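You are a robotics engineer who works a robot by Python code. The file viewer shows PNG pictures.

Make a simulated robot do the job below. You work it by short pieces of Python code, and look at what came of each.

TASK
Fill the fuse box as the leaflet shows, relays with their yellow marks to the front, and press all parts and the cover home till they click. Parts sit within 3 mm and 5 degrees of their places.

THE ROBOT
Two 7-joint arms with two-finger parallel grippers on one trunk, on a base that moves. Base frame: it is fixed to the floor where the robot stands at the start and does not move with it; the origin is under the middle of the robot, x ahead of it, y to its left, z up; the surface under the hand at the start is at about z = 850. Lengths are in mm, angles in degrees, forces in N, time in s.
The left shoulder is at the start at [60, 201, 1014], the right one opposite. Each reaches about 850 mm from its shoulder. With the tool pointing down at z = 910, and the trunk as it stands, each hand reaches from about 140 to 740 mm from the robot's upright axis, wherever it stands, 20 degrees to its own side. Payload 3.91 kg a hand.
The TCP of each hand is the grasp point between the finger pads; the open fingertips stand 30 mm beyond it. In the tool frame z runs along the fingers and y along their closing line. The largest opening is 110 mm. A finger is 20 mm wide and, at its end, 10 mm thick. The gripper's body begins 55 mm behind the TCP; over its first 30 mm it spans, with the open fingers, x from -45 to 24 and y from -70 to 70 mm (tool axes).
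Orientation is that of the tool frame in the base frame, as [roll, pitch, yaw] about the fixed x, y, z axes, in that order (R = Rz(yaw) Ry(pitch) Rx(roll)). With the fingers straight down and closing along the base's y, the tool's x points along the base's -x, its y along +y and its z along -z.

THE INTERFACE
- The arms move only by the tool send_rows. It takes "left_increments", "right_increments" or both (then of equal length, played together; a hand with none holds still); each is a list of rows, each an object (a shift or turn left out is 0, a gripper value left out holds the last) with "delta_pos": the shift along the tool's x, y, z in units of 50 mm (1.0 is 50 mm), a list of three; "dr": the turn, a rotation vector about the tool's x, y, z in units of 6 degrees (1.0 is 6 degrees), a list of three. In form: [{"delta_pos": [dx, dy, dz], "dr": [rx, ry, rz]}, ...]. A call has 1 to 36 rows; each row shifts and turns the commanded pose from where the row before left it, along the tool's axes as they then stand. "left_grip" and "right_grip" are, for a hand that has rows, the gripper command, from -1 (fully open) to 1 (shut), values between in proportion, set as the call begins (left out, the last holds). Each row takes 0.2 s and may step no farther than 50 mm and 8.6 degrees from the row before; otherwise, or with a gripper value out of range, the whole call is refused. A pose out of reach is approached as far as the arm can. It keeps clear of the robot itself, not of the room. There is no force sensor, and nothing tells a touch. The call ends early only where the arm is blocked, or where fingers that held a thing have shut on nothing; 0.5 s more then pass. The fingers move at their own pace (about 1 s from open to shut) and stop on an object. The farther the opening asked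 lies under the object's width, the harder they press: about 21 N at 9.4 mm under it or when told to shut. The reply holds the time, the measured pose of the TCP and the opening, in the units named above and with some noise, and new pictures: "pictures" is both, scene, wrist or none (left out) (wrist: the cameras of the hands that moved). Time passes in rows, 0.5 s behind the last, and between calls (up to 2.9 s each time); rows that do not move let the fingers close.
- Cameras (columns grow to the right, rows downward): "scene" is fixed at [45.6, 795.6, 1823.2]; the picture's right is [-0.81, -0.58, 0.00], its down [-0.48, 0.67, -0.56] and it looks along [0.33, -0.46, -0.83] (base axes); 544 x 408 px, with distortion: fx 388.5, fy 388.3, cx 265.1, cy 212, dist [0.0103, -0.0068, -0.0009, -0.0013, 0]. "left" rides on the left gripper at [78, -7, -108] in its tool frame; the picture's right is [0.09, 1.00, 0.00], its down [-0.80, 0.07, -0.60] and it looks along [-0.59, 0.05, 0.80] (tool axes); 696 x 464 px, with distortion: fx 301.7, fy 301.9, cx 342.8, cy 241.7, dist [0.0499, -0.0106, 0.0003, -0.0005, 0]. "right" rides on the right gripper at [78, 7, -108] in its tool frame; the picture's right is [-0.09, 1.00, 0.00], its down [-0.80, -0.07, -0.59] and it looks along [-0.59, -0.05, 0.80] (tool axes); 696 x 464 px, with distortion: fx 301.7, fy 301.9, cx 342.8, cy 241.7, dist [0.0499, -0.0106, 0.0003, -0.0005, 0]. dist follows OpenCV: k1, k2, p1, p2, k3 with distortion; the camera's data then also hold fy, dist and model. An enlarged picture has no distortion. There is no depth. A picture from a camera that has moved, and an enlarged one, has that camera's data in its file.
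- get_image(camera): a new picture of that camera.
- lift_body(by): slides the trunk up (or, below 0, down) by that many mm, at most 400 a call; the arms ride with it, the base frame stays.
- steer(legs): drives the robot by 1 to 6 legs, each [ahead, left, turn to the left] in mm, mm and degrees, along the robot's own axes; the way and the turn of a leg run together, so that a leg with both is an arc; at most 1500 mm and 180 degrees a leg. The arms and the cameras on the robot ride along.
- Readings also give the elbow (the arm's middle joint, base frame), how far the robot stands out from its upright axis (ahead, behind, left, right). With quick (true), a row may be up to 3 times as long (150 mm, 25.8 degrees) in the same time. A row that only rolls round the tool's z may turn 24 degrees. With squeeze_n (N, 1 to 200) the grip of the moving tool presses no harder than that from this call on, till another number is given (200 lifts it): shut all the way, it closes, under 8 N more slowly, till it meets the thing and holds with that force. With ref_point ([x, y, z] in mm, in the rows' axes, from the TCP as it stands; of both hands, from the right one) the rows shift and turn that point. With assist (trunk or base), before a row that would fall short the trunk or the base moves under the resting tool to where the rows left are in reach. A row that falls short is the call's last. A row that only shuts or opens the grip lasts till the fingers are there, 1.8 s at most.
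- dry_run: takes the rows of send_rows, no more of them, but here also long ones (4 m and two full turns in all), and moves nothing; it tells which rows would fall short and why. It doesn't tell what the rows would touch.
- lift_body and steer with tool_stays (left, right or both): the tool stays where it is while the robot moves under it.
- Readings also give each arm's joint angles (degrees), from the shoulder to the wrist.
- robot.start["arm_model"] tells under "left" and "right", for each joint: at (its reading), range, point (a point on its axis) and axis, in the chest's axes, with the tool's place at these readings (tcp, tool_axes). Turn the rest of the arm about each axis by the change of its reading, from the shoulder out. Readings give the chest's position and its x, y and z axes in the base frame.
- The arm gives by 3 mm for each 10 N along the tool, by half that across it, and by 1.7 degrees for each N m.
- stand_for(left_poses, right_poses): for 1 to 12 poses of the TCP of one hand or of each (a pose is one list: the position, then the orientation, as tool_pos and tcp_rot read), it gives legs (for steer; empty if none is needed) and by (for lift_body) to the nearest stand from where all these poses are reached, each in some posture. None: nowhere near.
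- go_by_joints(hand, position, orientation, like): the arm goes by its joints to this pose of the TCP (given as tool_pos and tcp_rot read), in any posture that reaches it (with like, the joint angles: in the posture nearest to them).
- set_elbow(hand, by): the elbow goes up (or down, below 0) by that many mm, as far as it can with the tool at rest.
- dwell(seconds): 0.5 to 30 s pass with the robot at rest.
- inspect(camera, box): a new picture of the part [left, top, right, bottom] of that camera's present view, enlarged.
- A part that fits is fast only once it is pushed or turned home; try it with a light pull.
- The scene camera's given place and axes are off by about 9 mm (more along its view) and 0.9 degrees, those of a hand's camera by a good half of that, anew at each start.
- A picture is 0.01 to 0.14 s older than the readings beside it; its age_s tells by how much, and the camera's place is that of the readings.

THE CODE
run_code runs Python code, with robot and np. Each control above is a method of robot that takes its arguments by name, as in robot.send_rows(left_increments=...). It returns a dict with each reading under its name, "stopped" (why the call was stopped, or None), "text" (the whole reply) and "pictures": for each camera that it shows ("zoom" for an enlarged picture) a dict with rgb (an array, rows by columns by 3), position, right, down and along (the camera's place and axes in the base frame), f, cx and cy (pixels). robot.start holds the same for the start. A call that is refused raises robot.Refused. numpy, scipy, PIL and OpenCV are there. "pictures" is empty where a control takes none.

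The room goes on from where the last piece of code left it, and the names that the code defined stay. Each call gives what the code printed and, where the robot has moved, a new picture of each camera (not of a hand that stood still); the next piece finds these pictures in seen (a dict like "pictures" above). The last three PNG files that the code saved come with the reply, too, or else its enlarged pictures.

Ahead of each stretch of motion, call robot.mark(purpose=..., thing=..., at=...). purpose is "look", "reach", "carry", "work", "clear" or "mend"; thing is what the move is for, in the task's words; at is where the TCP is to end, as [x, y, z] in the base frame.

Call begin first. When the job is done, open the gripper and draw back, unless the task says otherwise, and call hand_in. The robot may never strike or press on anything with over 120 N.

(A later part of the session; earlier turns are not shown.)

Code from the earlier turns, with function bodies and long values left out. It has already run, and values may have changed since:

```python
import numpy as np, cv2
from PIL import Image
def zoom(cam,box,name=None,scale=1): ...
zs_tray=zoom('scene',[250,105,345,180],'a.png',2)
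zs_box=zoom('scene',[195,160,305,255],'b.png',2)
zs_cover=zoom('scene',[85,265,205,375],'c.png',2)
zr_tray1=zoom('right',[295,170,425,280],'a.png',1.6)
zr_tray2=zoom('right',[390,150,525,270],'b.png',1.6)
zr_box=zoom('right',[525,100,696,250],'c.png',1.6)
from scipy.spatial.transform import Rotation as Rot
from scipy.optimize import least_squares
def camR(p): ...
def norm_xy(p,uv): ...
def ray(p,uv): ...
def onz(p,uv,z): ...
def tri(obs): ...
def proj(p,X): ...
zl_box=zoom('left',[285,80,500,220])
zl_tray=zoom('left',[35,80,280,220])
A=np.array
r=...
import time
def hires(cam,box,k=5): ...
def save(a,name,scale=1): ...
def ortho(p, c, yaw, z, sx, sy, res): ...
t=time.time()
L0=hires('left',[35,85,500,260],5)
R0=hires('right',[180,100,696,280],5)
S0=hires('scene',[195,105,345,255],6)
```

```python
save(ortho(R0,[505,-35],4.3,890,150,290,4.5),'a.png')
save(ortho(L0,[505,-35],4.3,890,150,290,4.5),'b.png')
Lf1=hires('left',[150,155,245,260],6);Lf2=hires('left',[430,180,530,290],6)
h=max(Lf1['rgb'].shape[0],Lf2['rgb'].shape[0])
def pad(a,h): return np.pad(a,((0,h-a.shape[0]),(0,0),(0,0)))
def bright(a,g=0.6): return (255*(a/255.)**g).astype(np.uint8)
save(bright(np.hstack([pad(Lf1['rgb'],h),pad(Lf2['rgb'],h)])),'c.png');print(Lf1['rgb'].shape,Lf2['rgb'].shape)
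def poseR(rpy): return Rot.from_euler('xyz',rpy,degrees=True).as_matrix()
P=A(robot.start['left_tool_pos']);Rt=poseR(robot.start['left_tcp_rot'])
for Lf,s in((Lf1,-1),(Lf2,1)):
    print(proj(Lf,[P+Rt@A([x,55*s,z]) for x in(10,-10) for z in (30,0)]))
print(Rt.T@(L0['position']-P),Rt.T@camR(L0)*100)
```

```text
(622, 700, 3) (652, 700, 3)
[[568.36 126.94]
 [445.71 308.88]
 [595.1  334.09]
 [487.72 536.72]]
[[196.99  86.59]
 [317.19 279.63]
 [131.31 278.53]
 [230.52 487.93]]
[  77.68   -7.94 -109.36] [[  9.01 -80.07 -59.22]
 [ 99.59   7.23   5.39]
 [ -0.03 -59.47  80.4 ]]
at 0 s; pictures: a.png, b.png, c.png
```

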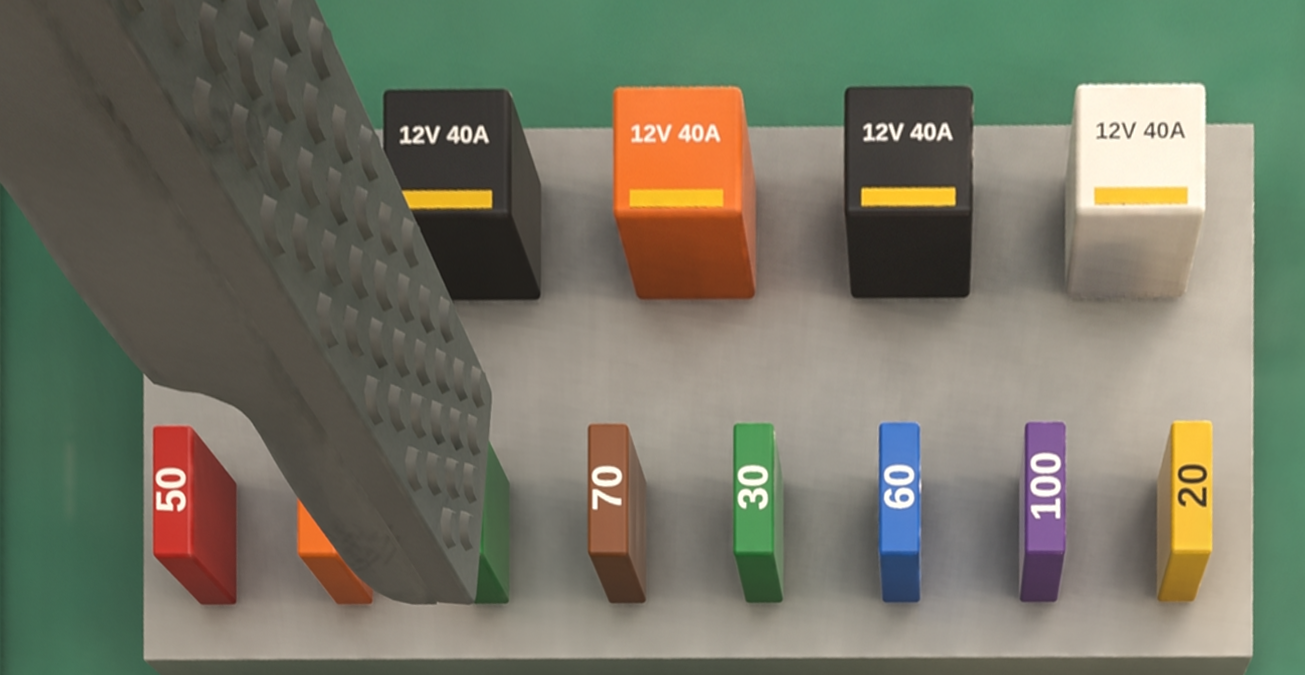

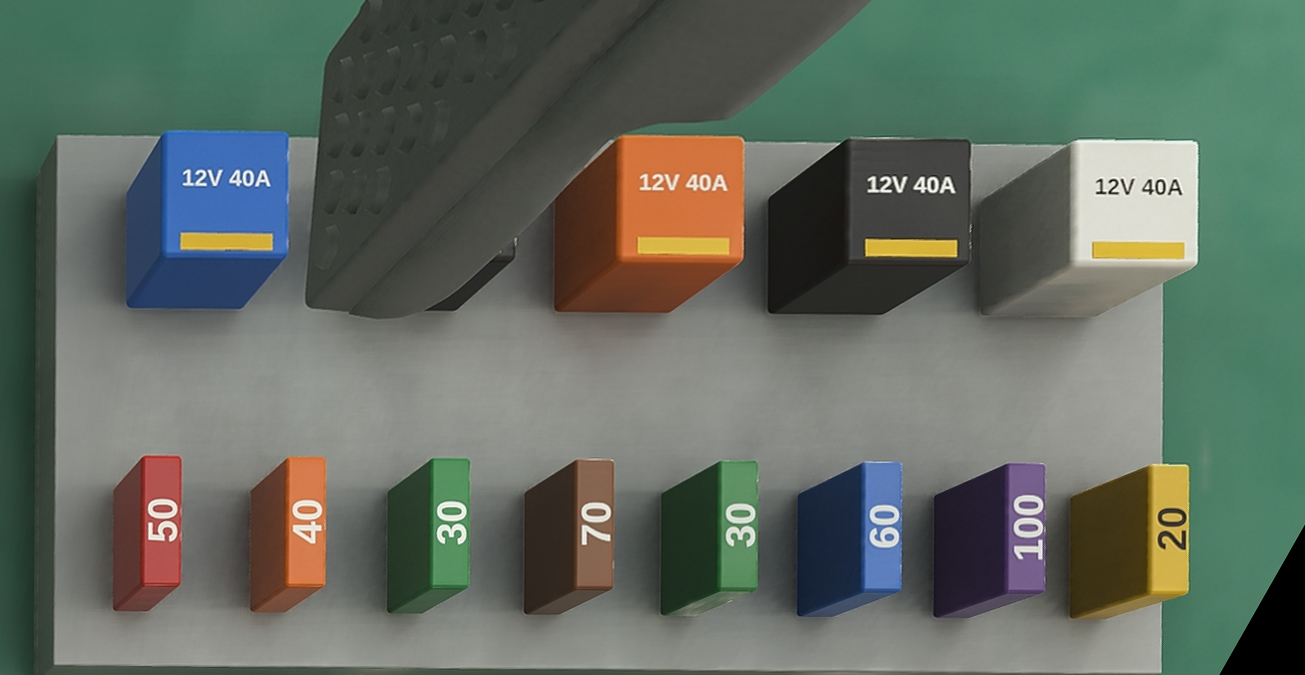

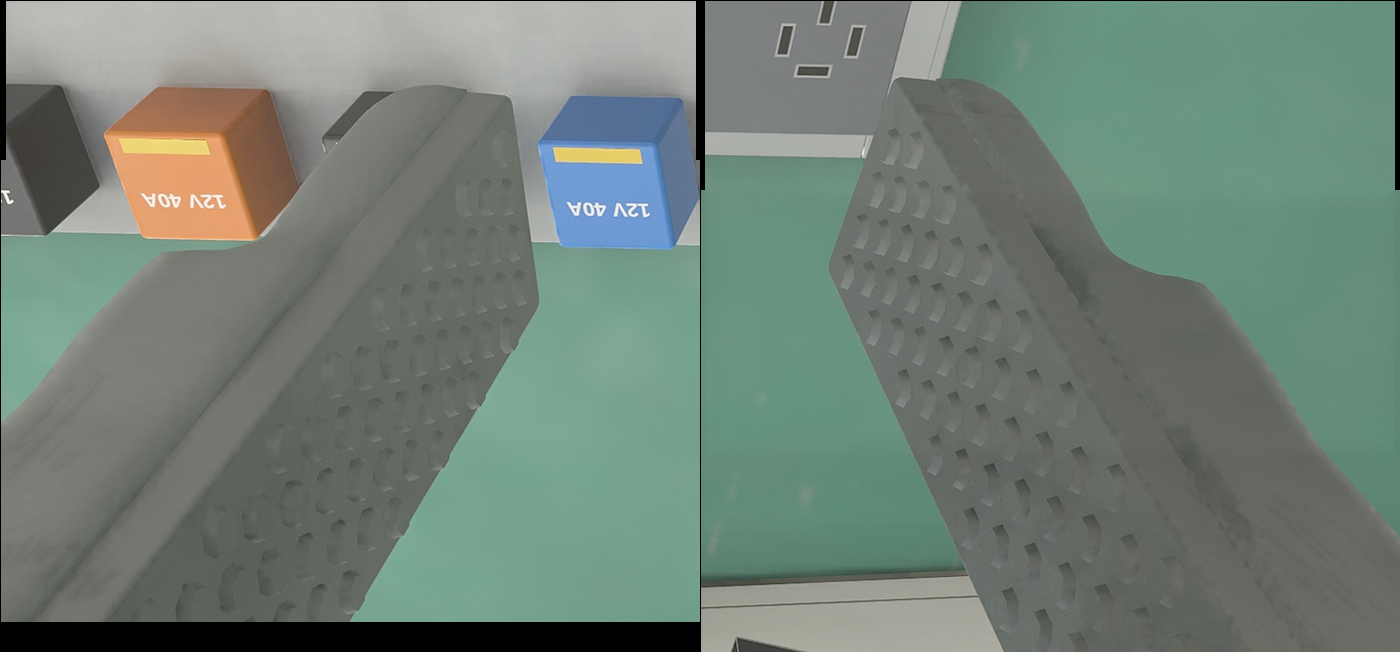

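```python
def Rz(d):
    c,s=np.cos(np.radians(d)),np.sin(np.radians(d));return A([[c,-s,0],[s,c,0],[0,0,1]])
def o2w(c,yaw,z,sx,sy,res,col,row):
    h=int(sx*res);w=int(sy*res)
    return A([c[0],c[1],z])+Rz(yaw)@A([(h/2-row)/res,(w/2-col)/res,0])
def subpix(m):
    _,mx,_,(x,y)=cv2.minMaxLoc(m)
    if x in(0,m.shape[1]-1) or y in (0,m.shape[0]-1): return x,y,0
    dx=0.5*(m[y,x-1]-m[y,x+1])/(m[y,x-1]-2*m[y,x]+m[y,x+1]);dy=0.5*(m[y-1,x]-m[y+1,x])/(m[y-1,x]-2*m[y,x]+m[y+1,x])
    return x+dx,y+dy,mx
def slot_tpl(la,lb,res):
    h=int((la+2)*res)//2*2+1;w=int((lb+2)*res)//2*2+1
    a=np.abs(np.arange(h)-h//2)[:,None]/res;b=np.abs(np.arange(w)-w//2)[None,:]/res
    d=np.maximum(a-la/2,b-lb/2)
    return np.exp(-d**2/(2*0.28**2)).astype(np.float32)
def find_slot(p,X,yaw,la,lb,srch=3,res=10):
    sx,sy=la+2+2*srch,lb+2+2*srch
    im=ortho(p,X,yaw,X[2],sx,sy,res)
    if (im.sum(2)==0).mean()>0.02: return None
    g=cv2.morphologyEx(cv2.GaussianBlur(im.mean(2).astype(np.float32),(0,0),1),cv2.MORPH_TOPHAT,np.ones((13,13)))
    T=slot_tpl(la,lb,res)
    x,y,mx=subpix(cv2.matchTemplate(g,T,cv2.TM_CCOEFF_NORMED))
    if mx<0.75: return None
    return o2w(X,yaw,X[2],sx,sy,res,x+T.shape[1]//2,y+T.shape[0]//2)
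def find_mark(p,X,yaw,la=3.8,lb=20.5,srch=4,res=10):
    sx,sy=la+2+2*srch,lb+2+2*srch
    im=ortho(p,X,yaw,X[2],sx,sy,res)
    hsv=cv2.cvtColor(im,cv2.COLOR_RGB2HSV)
    m=((hsv[...,0]>=18)&(hsv[...,0]<=32)&(hsv[...,1]>110)&(hsv[...,2]>100)).astype(np.uint8)
    n,lab,st,ce=cv2.connectedComponentsWithStats(m)
    if n<2: return None
    i=1+np.argmax(st[1:,4]);ar=st[i,4]/res**2
    if not(0.7*la*lb<ar<1.35*la*lb) or abs(st[i,2]/res-lb)>1.5: return None
    return o2w(X,yaw,X[2],sx,sy,res,*ce[i])
# box pattern: pr relay pitch, pf fuse pitch, af fuse row rel. to relay row, s relay pin offset, sf fuse pin offset, am mark offset
PAT=dict(pr=40,pf=32,af=-55.3,s=8.4,sf=8.15,am=-18.3)
def boxfeat(P_):
    F={}
    for i in range(5):
        b=(2-i)*P_['pr']
        F[f'K{i+1}n']=(P_['s'],b,3.0,8.3);F[f'K{i+1}s']=(-P_['s'],b,8.3,3.0);F[f'K{i+1}w']=(0,b+P_['s'],8.3,3.0);F[f'K{i+1}e']=(0,b-P_['s'],8.3,3.0)
        F[f'K{i+1}m']=(P_['am'],b,2.8,20.3)
    for i in range(6):
        b=(2.5-i)*P_['pf']
        F[f'F{i+1}n']=(P_['af']+P_['sf'],b,10.1,3.2);F[f'F{i+1}s']=(P_['af']-P_['sf'],b,10.1,3.2)
    return F
def box_obs(p,bp,srch=3):
    out={}
    for k,(a,b,la,lb) in boxfeat(PAT).items():
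        X=A(bp[:3])+Rz(bp[3])@A([a,b,0])
        if ((X-p['position'])@camR(p))[2]<20: continue
        Y=find_mark(p,X,bp[3],la,lb,srch) if k[-1]=='m' else find_slot(p,X,bp[3],la,lb,srch)
        if Y is not None: out[k]=proj(p,Y)[0]
    return out
def c_from(col,row): return o2w([485,264],4.3,879,140,240,5,col,row)
oL=box_obs(L0,[*c_from(604,209),3.8],4);oS=box_obs(S0,[*c_from(594,197),4.2],4)
k5=onz(zr_box,A([525,528])/1.6,879);oR=box_obs(R0,[*(k5+Rz(4.3)@A([18.3,81,0])),4.3],4)
print(len(oL),len(oS),len(oR))
RN=['blue','blackA','orange','blackB','white']
for p,o,cs in((R0,oR,[None,None,(676,198),(908,197),(1141,195)]),(L0,oL,[(226,241),None,(683,246),(911,248),(1138,250)])):
    for n,c in zip(RN,cs):
        if c:
            Y=find_mark(p,o2w([505,-35],4.3,890,150,290,4.5,*c),4.3)
            if Y is not None:o['r_'+n]=proj(p,Y)[0]
            print(n,Y)
for n,c in zip(RN,[(318,521),(402,416),(484,317),(561,219),None]):
    if c and n!='blue':
        Y=find_mark(S0,onz(zs_tray,A(c)/2,890),4.3);print(n,Y)
        if Y is not None:oS['r_'+n]=proj(S0,Y)[0]
FN=['50','40','30a','70','30b','60','100','20']
def find_text(p,X,yaw,dark=False,res=12,sx=20,sy=7.6):
    for it in range(3):
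        im=ortho(p,X,yaw,X[2],sx,sy,res).astype(np.float32)
        g=-im[...,0] if dark else im.min(2)
        lo,hi=np.percentile(g,35),np.percentile(g,93)
        if hi-lo<40: return None
        m=(g>(lo+hi)/2).astype(np.uint8)
        n,lab,st,ce=cv2.connectedComponentsWithStats(m)
        keep=[i for i in range(1,n) if st[i,4]>4*res*res and st[i,3]<11.5*res and st[i,2]>5*res]
        if not keep: return None
        rr,cc=np.nonzero(np.isin(lab,keep))
        X=o2w(X,yaw,X[2],sx,sy,res,cc.mean(),rr.mean())
    return X
for p,o,cs in((R0,oR,[(171,489),None,None,(607,487),(753,487),(899,486),(1046,485),(1192,485)]),(L0,oL,[(162,520),(307,522),(451,522),(596,523),(740,525),(884,526),(1029,527),(1172,529)])):
    for n,c in zip(FN,cs):
        if c:
            Y=find_text(p,o2w([505,-35],4.3,890,150,290,4.5,*c),4.3,n=='20');print(n,Y)
            if Y is not None:o['f_'+n]=proj(p,Y)[0]
for n,c in zip(FN,[(474,637),(527,567),(579,499),(629,433),(678,368),(726,305),(773,244),(819,184)]):
    Y=find_text(S0,onz(zs_tray,A(c)/2,884),4.3,n=='20');print(n,Y)
    if Y is not None:oS['f_'+n]=proj(S0,Y)[0]
```

```text
37 37 24
orange [536.37 -37.86 890.  ]
blackB [540.52 -89.27 890.  ]
white [ 544.64 -140.73  890.  ]
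blue [519.22  61.17 890.  ]
orange [525.87 -40.16 890.  ]
blackB [529.19 -90.72 890.  ]
white [ 532.48 -141.02  890.  ]
blackA [526.41  17.88 890.  ]
orange [530.03 -31.92 890.  ]
blackB [533.63 -81.52 890.  ]
50 [463.36  69.34 890.  ]
70 [471.58 -26.97 890.  ]
30b [473.87 -59.62 890.  ]
60 [476.09 -92.08 890.  ]
100 [ 479.19 -124.53  890.  ]
20 [ 481.43 -157.05  890.  ]
50 [456.47  70.62 890.  ]
40 [458.91  38.55 890.  ]
30a [460.95   6.52 890.  ]
70 [463.4  -25.18 890.  ]
30b [465.27 -57.54 890.  ]
60 [467.07 -89.47 890.  ]
100 [ 469.75 -121.4   890.  ]
20 [ 471.53 -153.26  890.  ]
50 [462.54  74.03 884.  ]
40 [465.22  42.08 884.  ]
30a [467.51  10.19 884.  ]
70 [470.11 -21.33 884.  ]
30b [472.27 -53.57 884.  ]
60 [474.24 -85.36 884.  ]
100 [ 477.12 -117.11  884.  ]
20 None
at 0 s; pictures: none, as the robot has not moved
```

```python
VIEWS=[dict(cam='left',p=L0,o=oL),dict(cam='right',p=R0,o=oR),dict(cam='scene',p=S0,o=oS)]
MR=camR(dict(right=[.0901,.9959,0],down=[-.8007,.0723,-.5947],along=[-.5922,.0539,.8040]));MT=A([78,-7,-108.])
FING=[(Lf1,(510,96),(10,-55,30)),(Lf1,(539,303),(-10,-55,30)),(Lf2,(196,77),(10,55,30)),(Lf2,(129,270),(-10,55,30))]
def corr(p,e):
    R=camR(p);q=dict(p);R2=R@Rot.from_rotvec(np.radians(e[3:])).as_matrix()
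    q.update(position=p['position']+R@e[:3],right=R2[:,0],down=R2[:,1],along=R2[:,2]);return q
def pj(p,X):
    q=(np.asarray(X)-p['position'])@np.stack([p['right'],p['down'],p['along']],1)
    return q[...,:2]/q[...,2:]*p['f']+[p['cx'],p['cy']]
SOL=dict(left=np.zeros(6),right=np.zeros(6),scene=np.zeros(6),box=A([513,266,879,4.1]),pat=A(list(PAT.values()),float),zr=A([890.]),zf=A([884.]),fw=A([0,0,0.]))
def runBA(views,use_fing=True,sp=0.4,sa=0.06,verbose=True):
    S={k:v.copy() for k,v in SOL.items() if not k.startswith('v')}
    for i,v in enumerate(views):
        S[f'v{i}']=np.zeros(6)
        for k,uv in v['o'].items():
            if k[1]=='_' and k not in S: S[k]=onz(v['p'],uv,888)[:2]
    keys=list(S);sz=np.cumsum([0]+[len(S[k]) for k in keys])
    def un(x): return {k:x[sz[i]:sz[i+1]] for i,k in enumerate(keys)}
    def res(x,det=False):
        s=un(x);r=[];F=boxfeat(dict(zip(PAT,s['pat'])));Rb=Rz(s['box'][3]);D=[]
        for c,k in(('left',.55),('right',.55),('scene',1)):
            r+=[s[c][:3]/(A([5,5,8])*k),s[c][3:]/(0.6*k)]
        for i,v in enumerate(views):
            q=corr(corr(v['p'],s[f'v{i}']),s[v['cam']])
            r+=[s[f'v{i}'][:3]/sp,s[f'v{i}'][3:]/sa]
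            X=A([[*s[k],s['zr' if k[0]=='r' else 'zf'][0]] if k[1]=='_' else s['box'][:3]+Rb@A([F[k][0],F[k][1],0]) for k in v['o']])
            dist=np.linalg.norm(X-q['position'],axis=1)[:,None]
            e=(pj(q,X)-A(list(v['o'].values())))/q['f']*dist
            sg=A([0.2 if k[0]=='f' else 0.1 for k in v['o']])[:,None]
            r.append((e/sg).ravel());D.append(np.sqrt((e**2).mean()))
        r.append(s['fw']/A([1,0.3,0.5]))
        if use_fing:
            for p,uv,X in FING:
                q=dict(p);q.update(position=MT,right=MR[:,0],down=MR[:,1],along=MR[:,2]);q=corr(q,s['left'])
                X=A(X,float)+np.sign(X)*s['fw']
                e=(pj(q,X)-uv)/q['f']*150;r.append(e/0.4)
        return D if det else np.concatenate(r)
    o=least_squares(res,np.concatenate([S[k] for k in keys]),loss='soft_l1',f_scale=2)
    s=un(o.x);sd=un(np.sqrt(np.diag(np.linalg.pinv(o.jac.T@o.jac))))
    if verbose:
        for k in keys:
            if verbose==1 or k in('left','box','pat','zr','zf') or k[0]=='v': print(k,s[k],'+-',sd[k] if k[0]!='v' else '')
        print('rms',A(res(o.x,True)),'cam shift in tool',MR@s['left'][:3])
    return s
s=runBA(VIEWS,False,verbose=2)
SOL=runBA(VIEWS)
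```

```text
left [-0.94  0.96 -1.73 -0.2  -0.06 -0.42] +- [2.05 1.95 3.02 0.12 0.14 0.18]
box [508.61 261.14 893.14   4.22] +- [2.93 2.52 3.99 0.21]
pat [ 39.78  31.82 -54.59   8.27   8.09 -18.13] +- [0.31 0.25 0.43 0.07 0.07 0.15]
zr [902.67] +- [3.94]
zf [897.93] +- [3.97]
v0 [-0.02  0.02 -0.01 -0.01 -0.   -0.01] +- 
v1 [ 0.01 -0.01 -0.02  0.01  0.01  0.01] +- 
v2 [-0.01  0.02  0.02  0.01  0.    0.  ] +- 
rms [0.05 0.1  0.07] cam shift in tool [ 0.17 -0.96 -1.96]
left [ 1.49  1.4   4.9  -0.21  0.06 -0.59] +- [0.36 0.49 1.07 0.12 0.11 0.13]
right [1.97 0.11 4.87 0.32 0.51 0.13] +- [2.34 1.12 1.39 0.08 0.12 0.14]
scene [-4.77  7.04 12.38  0.63  0.35 -0.13] +- [2.54 2.27 6.36 0.08 0.12 0.15]
box [513.35 264.92 886.12   4.42] +- [1.71 0.86 3.22 0.16]
pat [ 39.98  31.99 -54.88   8.31   8.13 -18.23] +- [0.31 0.25 0.43 0.07 0.06 0.15]
zr [895.68] +- [3.16]
zf [890.91] +- [3.19]
fw [-0.39  0.19 -0.12] +- [0.23 0.31 0.5 ]
v0 [-0.06  0.   -0.08 -0.   -0.01 -0.  ] +- 
r_blue [522.17  65.11] +- [1.8 1.1]
r_orange [529.87 -34.57] +- [1.92 1.8 ]
r_blackB [533.71 -84.4 ] +- [2.   2.16]
r_white [ 537.54 -134.12] +- [2.09 2.54]
f_50 [462.04  72.5 ] +- [1.4  1.01]
f_40 [464.82  40.59] +- [1.45 1.24]
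f_30a [467.2    8.72] +- [1.49 1.46]
f_70 [469.95 -22.83] +- [1.54 1.69]
f_30b [472.17 -55.07] +- [1.59 1.92]
f_60 [474.3  -86.96] +- [1.64 2.16]
f_100 [ 477.3  -118.83] +- [1.71 2.4 ]
f_20 [ 479.44 -150.7 ] +- [1.76 2.65]
v1 [0.04 0.   0.04 0.01 0.01 0.  ] +- 
v2 [-0.03  0.04  0.02  0.01  0.   -0.  ] +- 
r_blackA [526.04  15.29] +- [1.86 1.45]
rms [0.05 0.1  0.07] cam shift in tool [-3.89  1.85  3.1 ]
at 0 s; pictures: none, as the robot has not moved
```

```python
def down(yaw): return poseR([180,0,180+yaw])
CMD={'left':[A([400.4,195.5,1174.3]),poseR([180,-0.09,179.95])],'right':[A([358.3,-117.5,1113.8]),poseR([180,-0.09,180.05])]}
def to_rows(hand,poses):
    p,R=CMD[hand];rows=[]
    for q,Q in poses:
        rows.append(dict(delta_pos=(R.T@(q-p)/50).tolist(),dr=(np.degrees(Rot.from_matrix(R.T@Q).as_rotvec())/6).tolist()));p,R=q,Q
    return rows
def path(hand,wps,R1=None,v=36,n=None,rad=25,w=7.5,rs=(0,1),acc=14):
    p0,R0_=CMD[hand];R1=R0_ if R1 is None else R1
    P=[p0]+[A(x,float) for x in wps];pts=[P[0]]
    for i in range(1,len(P)-1):
        a,b,c=P[i-1:i+2];la,lc=np.linalg.norm(a-b),np.linalg.norm(c-b)
        rr=rad[i-1] if np.ndim(rad) else rad
        r1=min(rr,la*(1 if i==1 else .5));r2=min(rr*1.5,lc*(1 if i==len(P)-2 else .5))
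        if i==len(P)-2 and len(P)>3: r1=min(rr*1.5,la*.5);r2=min(rr,lc)
        s_,e_=b+(a-b)/la*r1,b+(c-b)/lc*r2
        pts+=[(1-t)**2*s_+2*t*(1-t)*b+t*t*e_ for t in np.linspace(0,1,12)]
    pts=A(pts+[P[-1]]);d=np.r_[0,np.cumsum(np.linalg.norm(np.diff(pts,axis=0),axis=1))];L=d[-1]
    rv=Rot.from_matrix(R0_.T@R1).as_rotvec();ang=np.degrees(np.linalg.norm(rv))
    def prof(n):
        t=(np.arange(n)+.5)/n;vv=np.minimum(1,np.minimum(t,1-t)/0.3);return np.cumsum(vv)/vv.sum()
    def rfrac(u): return np.clip((u-rs[0])/(rs[1]-rs[0]),0,1)
    if n is None:
        n=1
        while True:
            u=np.r_[0,prof(n)];du=np.diff(u)
            if du.max()*L<=v and np.diff(rfrac(u)).max()*ang<=w and np.abs(np.diff(np.r_[0,du])).max()*L<=acc and du[0]*L<=acc*.6: break
            n+=1
    return [(A([np.interp(u*L,d,pts[:,k]) for k in range(3)]),R0_@Rot.from_rotvec(rv*rfrac(u)).as_matrix()) for u in prof(n)]
LOG=[]
def gw(w): return float(np.clip(1-2*w/110,-1,1))
def go(poses,width=None,rposes=None,**kw):
    a=dict(left_increments=to_rows('left',poses),pictures='wrist',**kw)
    if width is not None:a['left_grip']=gw(width)
    if rposes is not None:a['right_increments']=to_rows('right',rposes)
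    r=robot.send_rows(**a)
    CMD['left']=list(poses[-1])
    if rposes is not None: CMD['right']=list(rposes[-1])
    report(r);return r
def tool_from_cam(p):
    Rt=camR(p)@MR.T;return p['position']-Rt@MT,Rt
def report(r):
    global LAST;LAST=r
    p,R=CMD['left'];m=A(r['left_tool_pos']);Rm=poseR(r['left_tcp_rot'])
    s=f"t={r['clock']} stop={r['stopped']} cmd={p} meas-cmd={m-p} rot={np.degrees(Rot.from_matrix(Rm@R.T).as_rotvec())} w={r['left_width']}"
    if 'left' in r['pictures']:
        c,Rc=tool_from_cam(r['pictures']['left']);s+=f" | cam-cmd={c-p} rot={np.degrees(Rot.from_matrix(Rc@R.T).as_rotvec())}"
    print(s);LOG.append(s)
    if r['stopped']: print(r['text'])
YAW=4.4
cA=A([*SOL['r_blackA'],0])+Rz(YAW)@A([10.4,0,0])
lp=path('left',[[cA[0]-10,cA[1]+15,1030],[cA[0],cA[1],955]],down(90+YAW),rad=60,rs=(0,.95));print(len(lp))
rp=path('right',[[340,-370,1114]],n=len(lp))
print(robot.dry_run(left_increments=to_rows('left',lp),right_increments=to_rows('right',rp))['text'])
print(robot.stand_for(left_poses=[[548,-133,905,180,0,-85.6],[548,-133,970,180,0,-85.6],[479,-151,903,180,0,-175.6],[507,345,920,180,0,-85.6]])['text'])
qs=corr(zs_cover,SOL['scene']);print(onz(qs,A([512,345])/2,915))
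```

```text
19
every row is in reach
legs: [[75.0, -75.0, 0.0]]
by: 100.0
[480.24 693.84 915.  ]
at 0 s; pictures: scene
```

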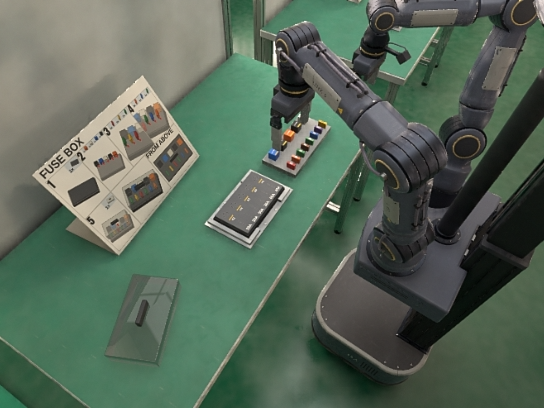

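```python
for nm,X,y in(('white',[548,-133,905],94.4),('white-90',[548,-133,905],-85.6),('blackB',[544,-84,905],94.4),('yellow',[479,-151,903],4.4),('K1',[507,345,920],94.4),('cover',[480,694,915],75),('F1',[452,340,915],4.4)):
    pp=path('left',[[X[0],X[1],X[2]+70],X],down(y),rs=(0,.8))
    print(nm,len(pp),robot.dry_run(left_increments=to_rows('left',pp),right_increments=to_rows('right',path('right',[[340,-370,1114]],n=10)+[(A([340,-370,1114.]),CMD['right'][1])]*(len(pp)-10)))['text'])
```

```text
white 23 every row is in reach
white-90 21 every row is in reach
blackB 23 every row is in reach
yellow 19 every row is in reach
K1 23 every row is in reach
cover 24 left hand would fall short: row 18, 19 (row 18: joint 4 at its end (1 is at the shoulder); short by 4.0 mm and 0.0 degrees; the last pose is in reach with the trunk moved by 50.0 mm; with assist the robot looks for a place from which the rows are in reach)
F1 13 every row is in reach
at 0 s; pictures: scene
```

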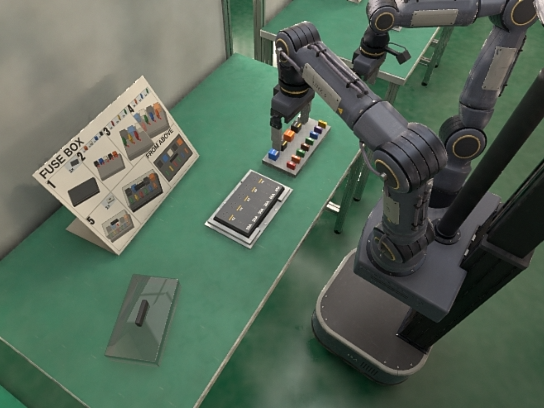

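```python
robot.mark(purpose='reach',thing='black relay',at=[cA[0],cA[1],906])
r=go(lp,width=50,rposes=rp);print(r['text'])
```

```text
t=5.0 stop=None cmd=[536.41  16.09 955.  ] meas-cmd=[-0.41 -0.09  0.7 ] rot=[ 0.11 -0.09  0.1 ] w=50.0 | cam-cmd=[-0.18 -0.62  1.61] rot=[ 0.11 -0.18 -0.11]
clock: 5.0
left_tool_pos: [536.0, 16.0, 955.7]
left_tcp_rot: [-179.9, 0.1, -85.5]
left_width: 50.0
left_joint angles: [-32.5, 48.7, -12.8, 70.8, -9.5, 69.4, 121.7]
left_elbow: [272.1, 148.8, 1270.8]
right_tool_pos: [338.1, -370.0, 1113.7]
right_tcp_rot: [180.0, -0.1, -179.9]
right_width: 110.3
right_joint angles: [-2.1, -5.3, -11.6, 93.5, -20.9, 88.3, -9.5]
right_elbow: [29.4, -317.5, 1330.8]
left joints allow a turn about the tool's z of: [320.0, -90.0]
right joints allow a turn about the tool's z of: [180.0, -160.0]
trunk travel left (down, up): [-458.0, 132.0]
robot x, y, heading: [-1.4, -3.1, -0.1]
stands out: [594.0, 287.0, 296.0, 440.0]
chest position: [1.7, -0.7, 1014.0]
chest axes: [[1.0, 0.0, -0.0015], [0.0, 1.0, 0.0008], [0.0015, -0.0008, 1.0]]
at 5 s; pictures: scene, right, left
```

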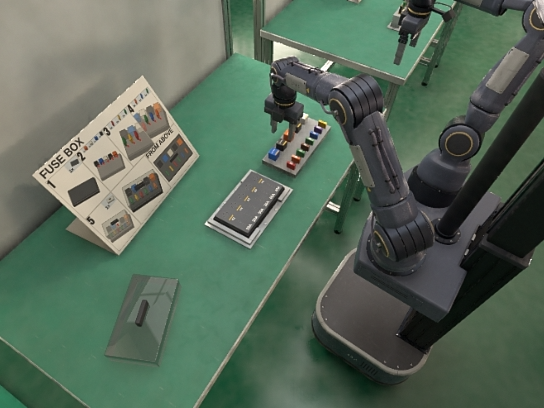

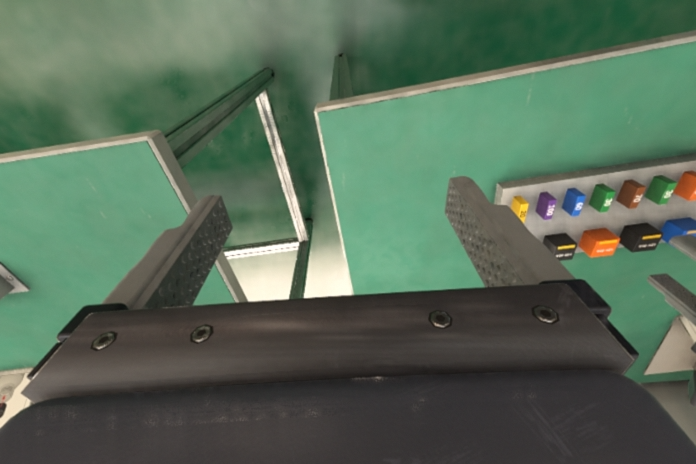

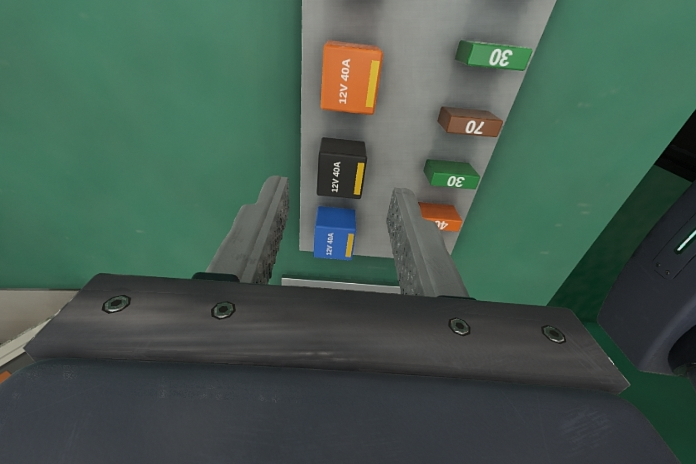

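```python
L1=hires('left',[262,25,540,270],4)
R1=hires('right',[490,160,696,300],5)
def tray_obs(p,cam,names=None):
    q=corr(p,SOL[cam]);o={}
    for k in SOL:
        if k[1]!='_' or (names and k not in names): continue
        X=A([*SOL[k],SOL['zr' if k[0]=='r' else 'zf'][0]]);uv=pj(q,X)
        if not(30<uv[0]<p['rgb'].shape[1]-30 and 20<uv[1]<p['rgb'].shape[0]-20): continue
        Y=find_mark(q,X,YAW) if k[0]=='r' else find_text(q,X,YAW,k=='f_20')
        if Y is not None: o[k]=pj(q,Y);print(k,Y-X)
    return o
o1=tray_obs(L1,'left',['r_blue','r_blackA','r_orange','f_30a','f_70','f_30b']);o1r=tray_obs(R1,'right',['r_blackA','r_orange','r_blackB','f_20','f_100','f_60','f_30b','f_70'])
VIEWS+=[dict(cam='left',p=L1,o=o1),dict(cam='right',p=R1,o=o1r)]
s=runBA(VIEWS,False,verbose=2,sp=.5,sa=.08)
SOL=runBA(VIEWS,sp=.5,sa=.08)
save(L1,'a.png');save(R1,'b.png')
save(ortho(corr(L1,SOL['left']),[505,10],YAW,SOL['zr'][0],120,150,7),'c.png')
```

```text
r_blue [-0.75  1.34  0.  ]
r_orange [-0.88  1.65  0.  ]
f_30a [-0.51  1.49  0.  ]
f_70 [-0.54  1.61  0.  ]
f_30b [-0.68  1.79  0.  ]
r_blackA [-0.82  1.47  0.  ]
r_orange [2.57 0.53 0.  ]
r_blackB [2.54 0.42 0.  ]
f_70 [2.55 0.49 0.  ]
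f_30b [2.49 0.52 0.  ]
f_60 [2.48 0.35 0.  ]
f_100 [2.41 0.31 0.  ]
f_20 [2.36 0.23 0.  ]
r_blackA [2.63 0.55 0.  ]
left [ 1.27  2.49  0.66 -0.2   0.18 -0.71] +- [0.77 1.65 2.12 0.11 0.11 0.14]
box [511.72 265.22 889.63   4.59] +- [0.63 0.61 2.62 0.15]
pat [ 40.02  32.02 -54.93   8.32   8.13 -18.24] +- [0.09 0.07 0.13 0.02 0.02 0.05]
zr [899.18] +- [2.61]
zf [894.41] +- [2.61]
v0 [-0.06 -0.01  0.1  -0.01 -0.02 -0.02] +- 
v1 [ 0.2   0.36  0.18 -0.02  0.02  0.03] +- 
v2 [-0.02  0.05  0.03  0.01  0.   -0.  ] +- 
v3 [ 0.1   0.09 -0.09 -0.01  0.03 -0.01] +- 
v4 [-0.17 -0.31 -0.16  0.04  0.01 -0.03] +- 
rms [0.06 0.11 0.07 0.03 0.03] cam shift in tool [-2.27  1.48 -0.95]
left [ 1.26  1.56  4.06 -0.17  0.17 -0.71] +- [0.36 0.48 1.03 0.11 0.1  0.11]
right [ 2.28 -0.01  4.5   0.36  0.61 -0.02] +- [0.96 0.95 1.24 0.08 0.09 0.11]
scene [-2.43  7.19 12.81  0.62  0.27 -0.26] +- [2.03 1.41 2.52 0.09 0.12 0.13]
box [512.   265.35 886.93   4.58] +- [0.59 0.56 1.06 0.12]
pat [ 39.93  31.95 -54.79   8.3    8.11 -18.2 ] +- [0.08 0.07 0.11 0.02 0.02 0.05]
zr [896.47] +- [1.04]
zf [891.71] +- [1.03]
fw [-0.33  0.42 -0.12] +- [0.23 0.33 0.5 ]
r_blue [521.36  65.83] +- [0.49 0.49]
r_orange [529.29 -33.65] +- [0.55 0.56]
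r_blackB [533.28 -83.41] +- [0.61 0.61]
r_white [ 537.23 -133.03] +- [0.68 0.69]
f_50 [461.3   73.04] +- [0.49 0.48]
f_40 [464.17  41.17] +- [0.51 0.51]
f_30a [466.66   9.35] +- [0.52 0.52]
f_70 [469.5  -22.13] +- [0.54 0.54]
f_30b [471.76 -54.28] +- [0.57 0.58]
f_60 [474.   -86.17] +- [0.61 0.61]
f_100 [ 477.07 -117.98] +- [0.65 0.65]
f_20 [ 479.3 -149.8] +- [0.69 0.69]
r_blackA [525.35  16.08] +- [0.51 0.52]
v0 [ 0.16 -0.27  0.08  0.01 -0.01 -0.01] +- 
v1 [ 0.02  0.31  0.19 -0.02  0.01  0.03] +- 
v2 [-0.02  0.06  0.04  0.01  0.   -0.  ] +- 
v3 [-0.09 -0.02 -0.46  0.    0.02 -0.02] +- 
v4 [ 0.05 -0.31 -0.13  0.04  0.02 -0.03] +- 
rms [0.06 0.1  0.07 0.03 0.03] cam shift in tool [-3.54  1.59  2.34]
at 5 s; pictures: a.png, b.png, c.png
```

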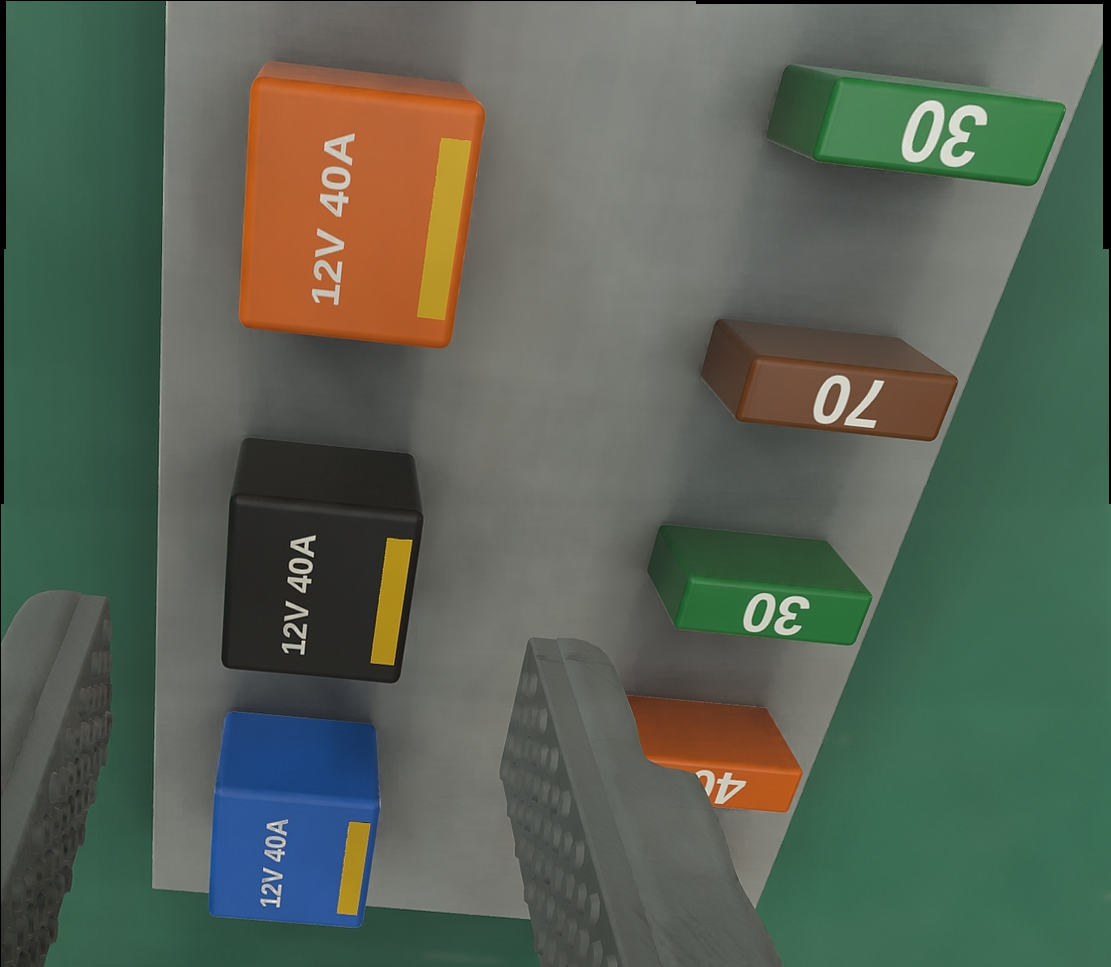

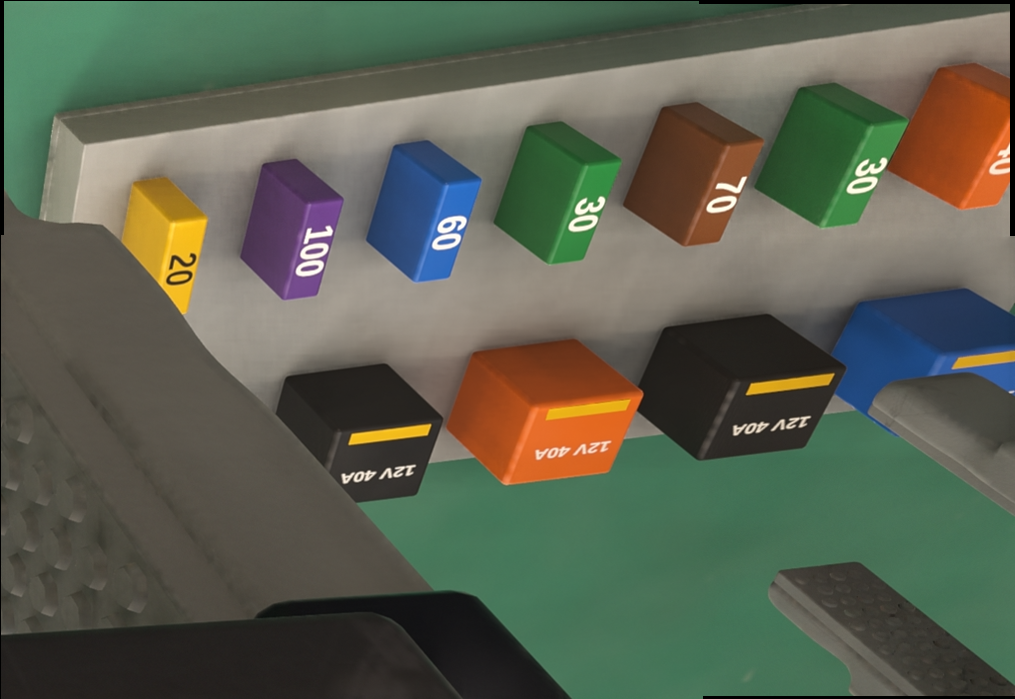

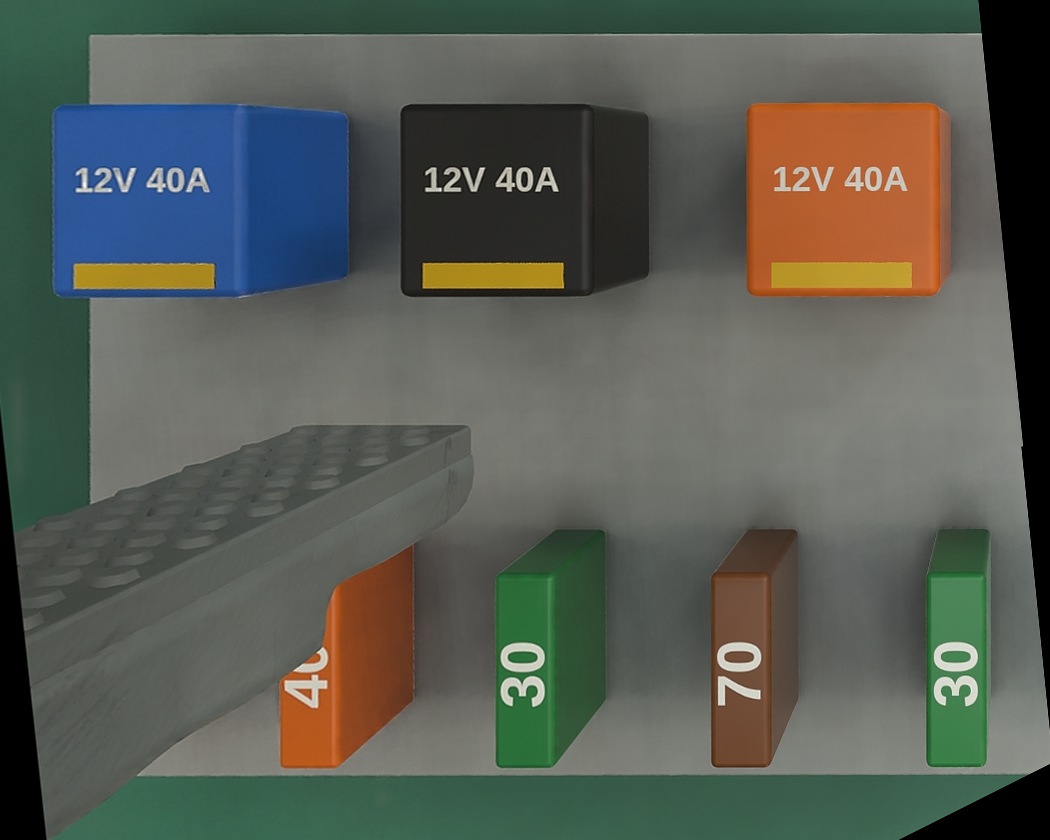

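```python
OFF=A([0,-0.5,1.2])
def relay_c(n): return A([*SOL['r_'+n],SOL['zr'][0]])+Rz(YAW)@A([10.85,0,0])
YAW=4.55
g=relay_c('blackA')+[0,0,11.5]-OFF
robot.mark(purpose='reach',thing='black relay',at=g.tolist())
go(path('left',[g],down(90+YAW),v=16))
def hold(n=1): return [tuple(CMD['left'])]*n
L2=hires('left',[262,90,560,300],4)
r=go(hold(),width=0)
L3=hires('left',[262,90,560,300],4)
save(L2,'a.png');save(L3,'b.png')
```

```text
t=6.3 stop=None cmd=[536.16  17.44 906.77] meas-cmd=[0.24 0.06 1.63] rot=[ 0.11 -0.09 -0.05] w=50.0 | cam-cmd=[-0.15  0.18  2.89] rot=[ 0.05 -0.05 -0.13]
t=7.4 stop=None cmd=[536.16  17.44 906.77] meas-cmd=[-0.16  0.16  1.83] rot=[ 0.2   0.02 -0.05] w=26.9 | cam-cmd=[-0.22 -0.1   1.44] rot=[ 0.16 -0.04 -0.17]
at 7 s; pictures: scene, left, a.png, b.png
```

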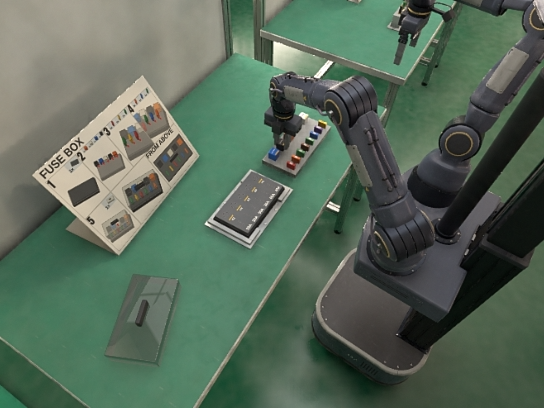

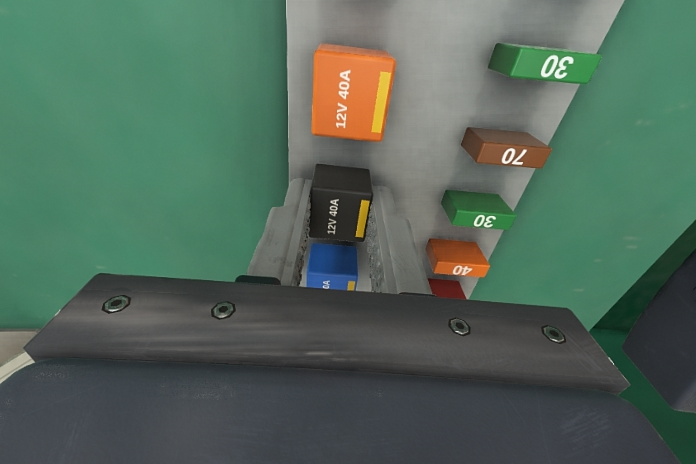

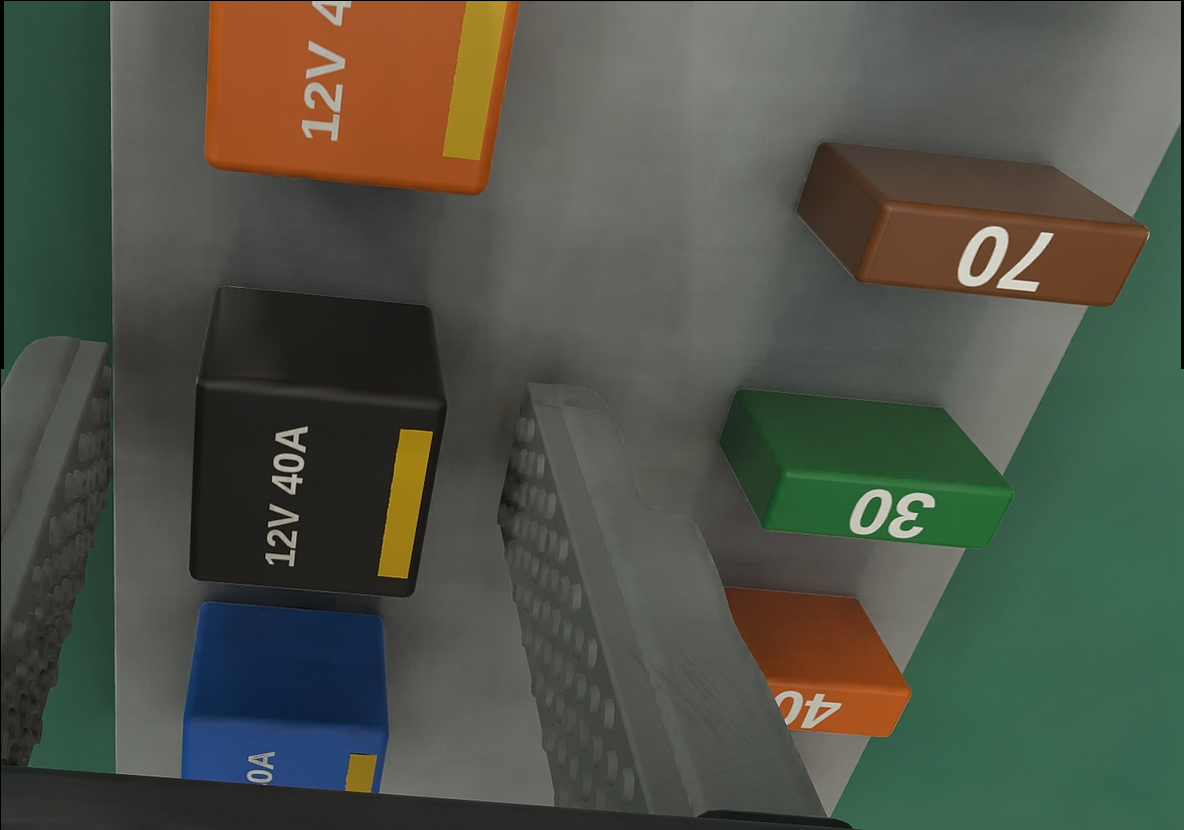

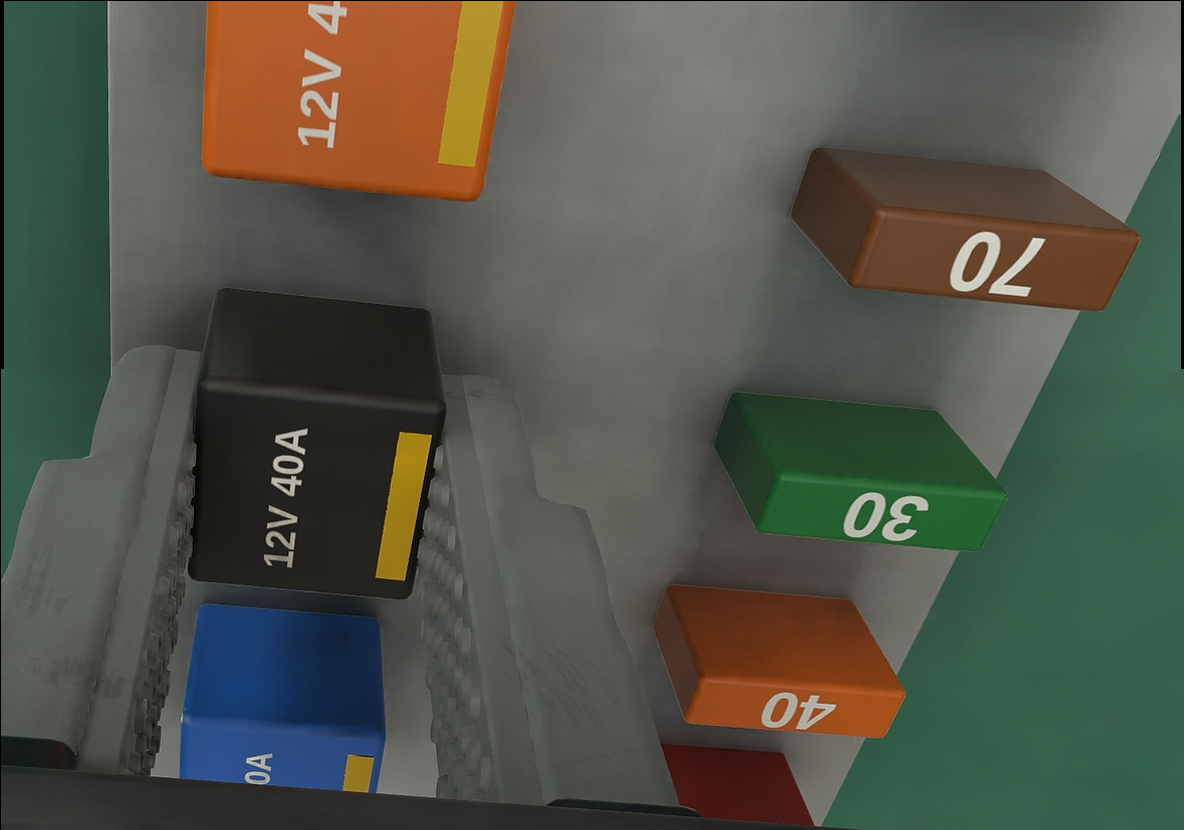

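```python
for p_ in (L2,L3): p_['cmd']=list(CMD['left'])
L1['cmd']=list(lp[-1]);L0['cmd']=[A([400.4,195.5,1174.3]),poseR([180,-0.09,179.95])]
o2=tray_obs(L2,'left',['r_blackA','f_30a','f_70']);o3=tray_obs(L3,'left',['f_40','f_30a','f_70'])
def sock(n):
    b=SOL['box'];pt=dict(zip(PAT,SOL['pat']));i=int(n[1])-1
    return b[:3]+Rz(b[3])@(A([0,(2-i)*pt['pr'],0]) if n[0]=='K' else A([pt['af'],(2.5-i)*pt['pf'],0]))
k=sock('K1');p0=CMD['left'][0]
robot.mark(purpose='carry',thing='black relay',at=[k[0],k[1],923])
r=go(path('left',[p0+[0,0,72],[k[0],k[1],975],[k[0],k[1],946]],rad=[18,15],v=34,acc=9))
L4=hires('left',[262,20,540,270],4);L4['cmd']=list(CMD['left'])
save(L4,'a.png')
uv=proj(corr(robot.start['pictures']['scene'],SOL['scene']),k+[0,0,25])[0]
zs=zoom('scene',[uv[0]-40,uv[1]-30,uv[0]+40,uv[1]+30],'b.png',2)
```

```text
f_30a [-0.24  0.02  0.  ]
f_70 [-0.2  -0.09  0.  ]
r_blackA [-0.03  0.14  0.  ]
f_40 [ 1.22 -0.78  0.  ]
f_30a [ 1.18 -0.41  0.  ]
f_70 [ 1.16 -0.04  0.  ]
t=9.8 stop=stopped in row 11 (left hand): the held thing left the tool; the commanded pose is now the measured one cmd=[505.63 344.96 946.  ] meas-cmd=[  13.47 -141.36   27.9 ] rot=[ 0.   -0.   -0.05] w=0.1 | cam-cmd=[  14.67 -143.81   29.89] rot=[ 0.06  0.05 -0.18]
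clock: 9.8
left_tool_pos: [519.1, 203.6, 973.9]
left_tcp_rot: [180.0, 0.0, -85.5]
left_width: 0.1
left_joint angles: [-17.6, 32.6, -15.9, 83.0, -12.6, 67.3, 103.5]
left_elbow: [233.5, 247.6, 1302.2]
right_tool_pos: [338.0, -370.7, 1115.4]
right_tcp_rot: [180.0, -0.1, -179.9]
right_width: 110.3
right_joint angles: [-2.1, -5.2, -11.7, 93.5, -20.8, 88.3, -9.5]
right_elbow: [29.4, -317.5, 1330.8]
left joints allow a turn about the tool's z of: [300.0, -120.0]
trunk travel left (down, up): [-458.0, 132.0]
robot x, y, heading: [-1.4, -3.1, -0.1]
stands out: [577.0, 287.0, 306.0, 440.0]
chest position: [2.0, -0.5, 1013.9]
chest axes: [[1.0, -0.0001, -0.0015], [0.0001, 1.0, 0.0], [0.0015, 0.0, 1.0]]
stopped in row 11 (left hand): the held thing left the tool; the commanded pose is now the measured one
at 10 s; pictures: scene, left, a.png, b.png
```

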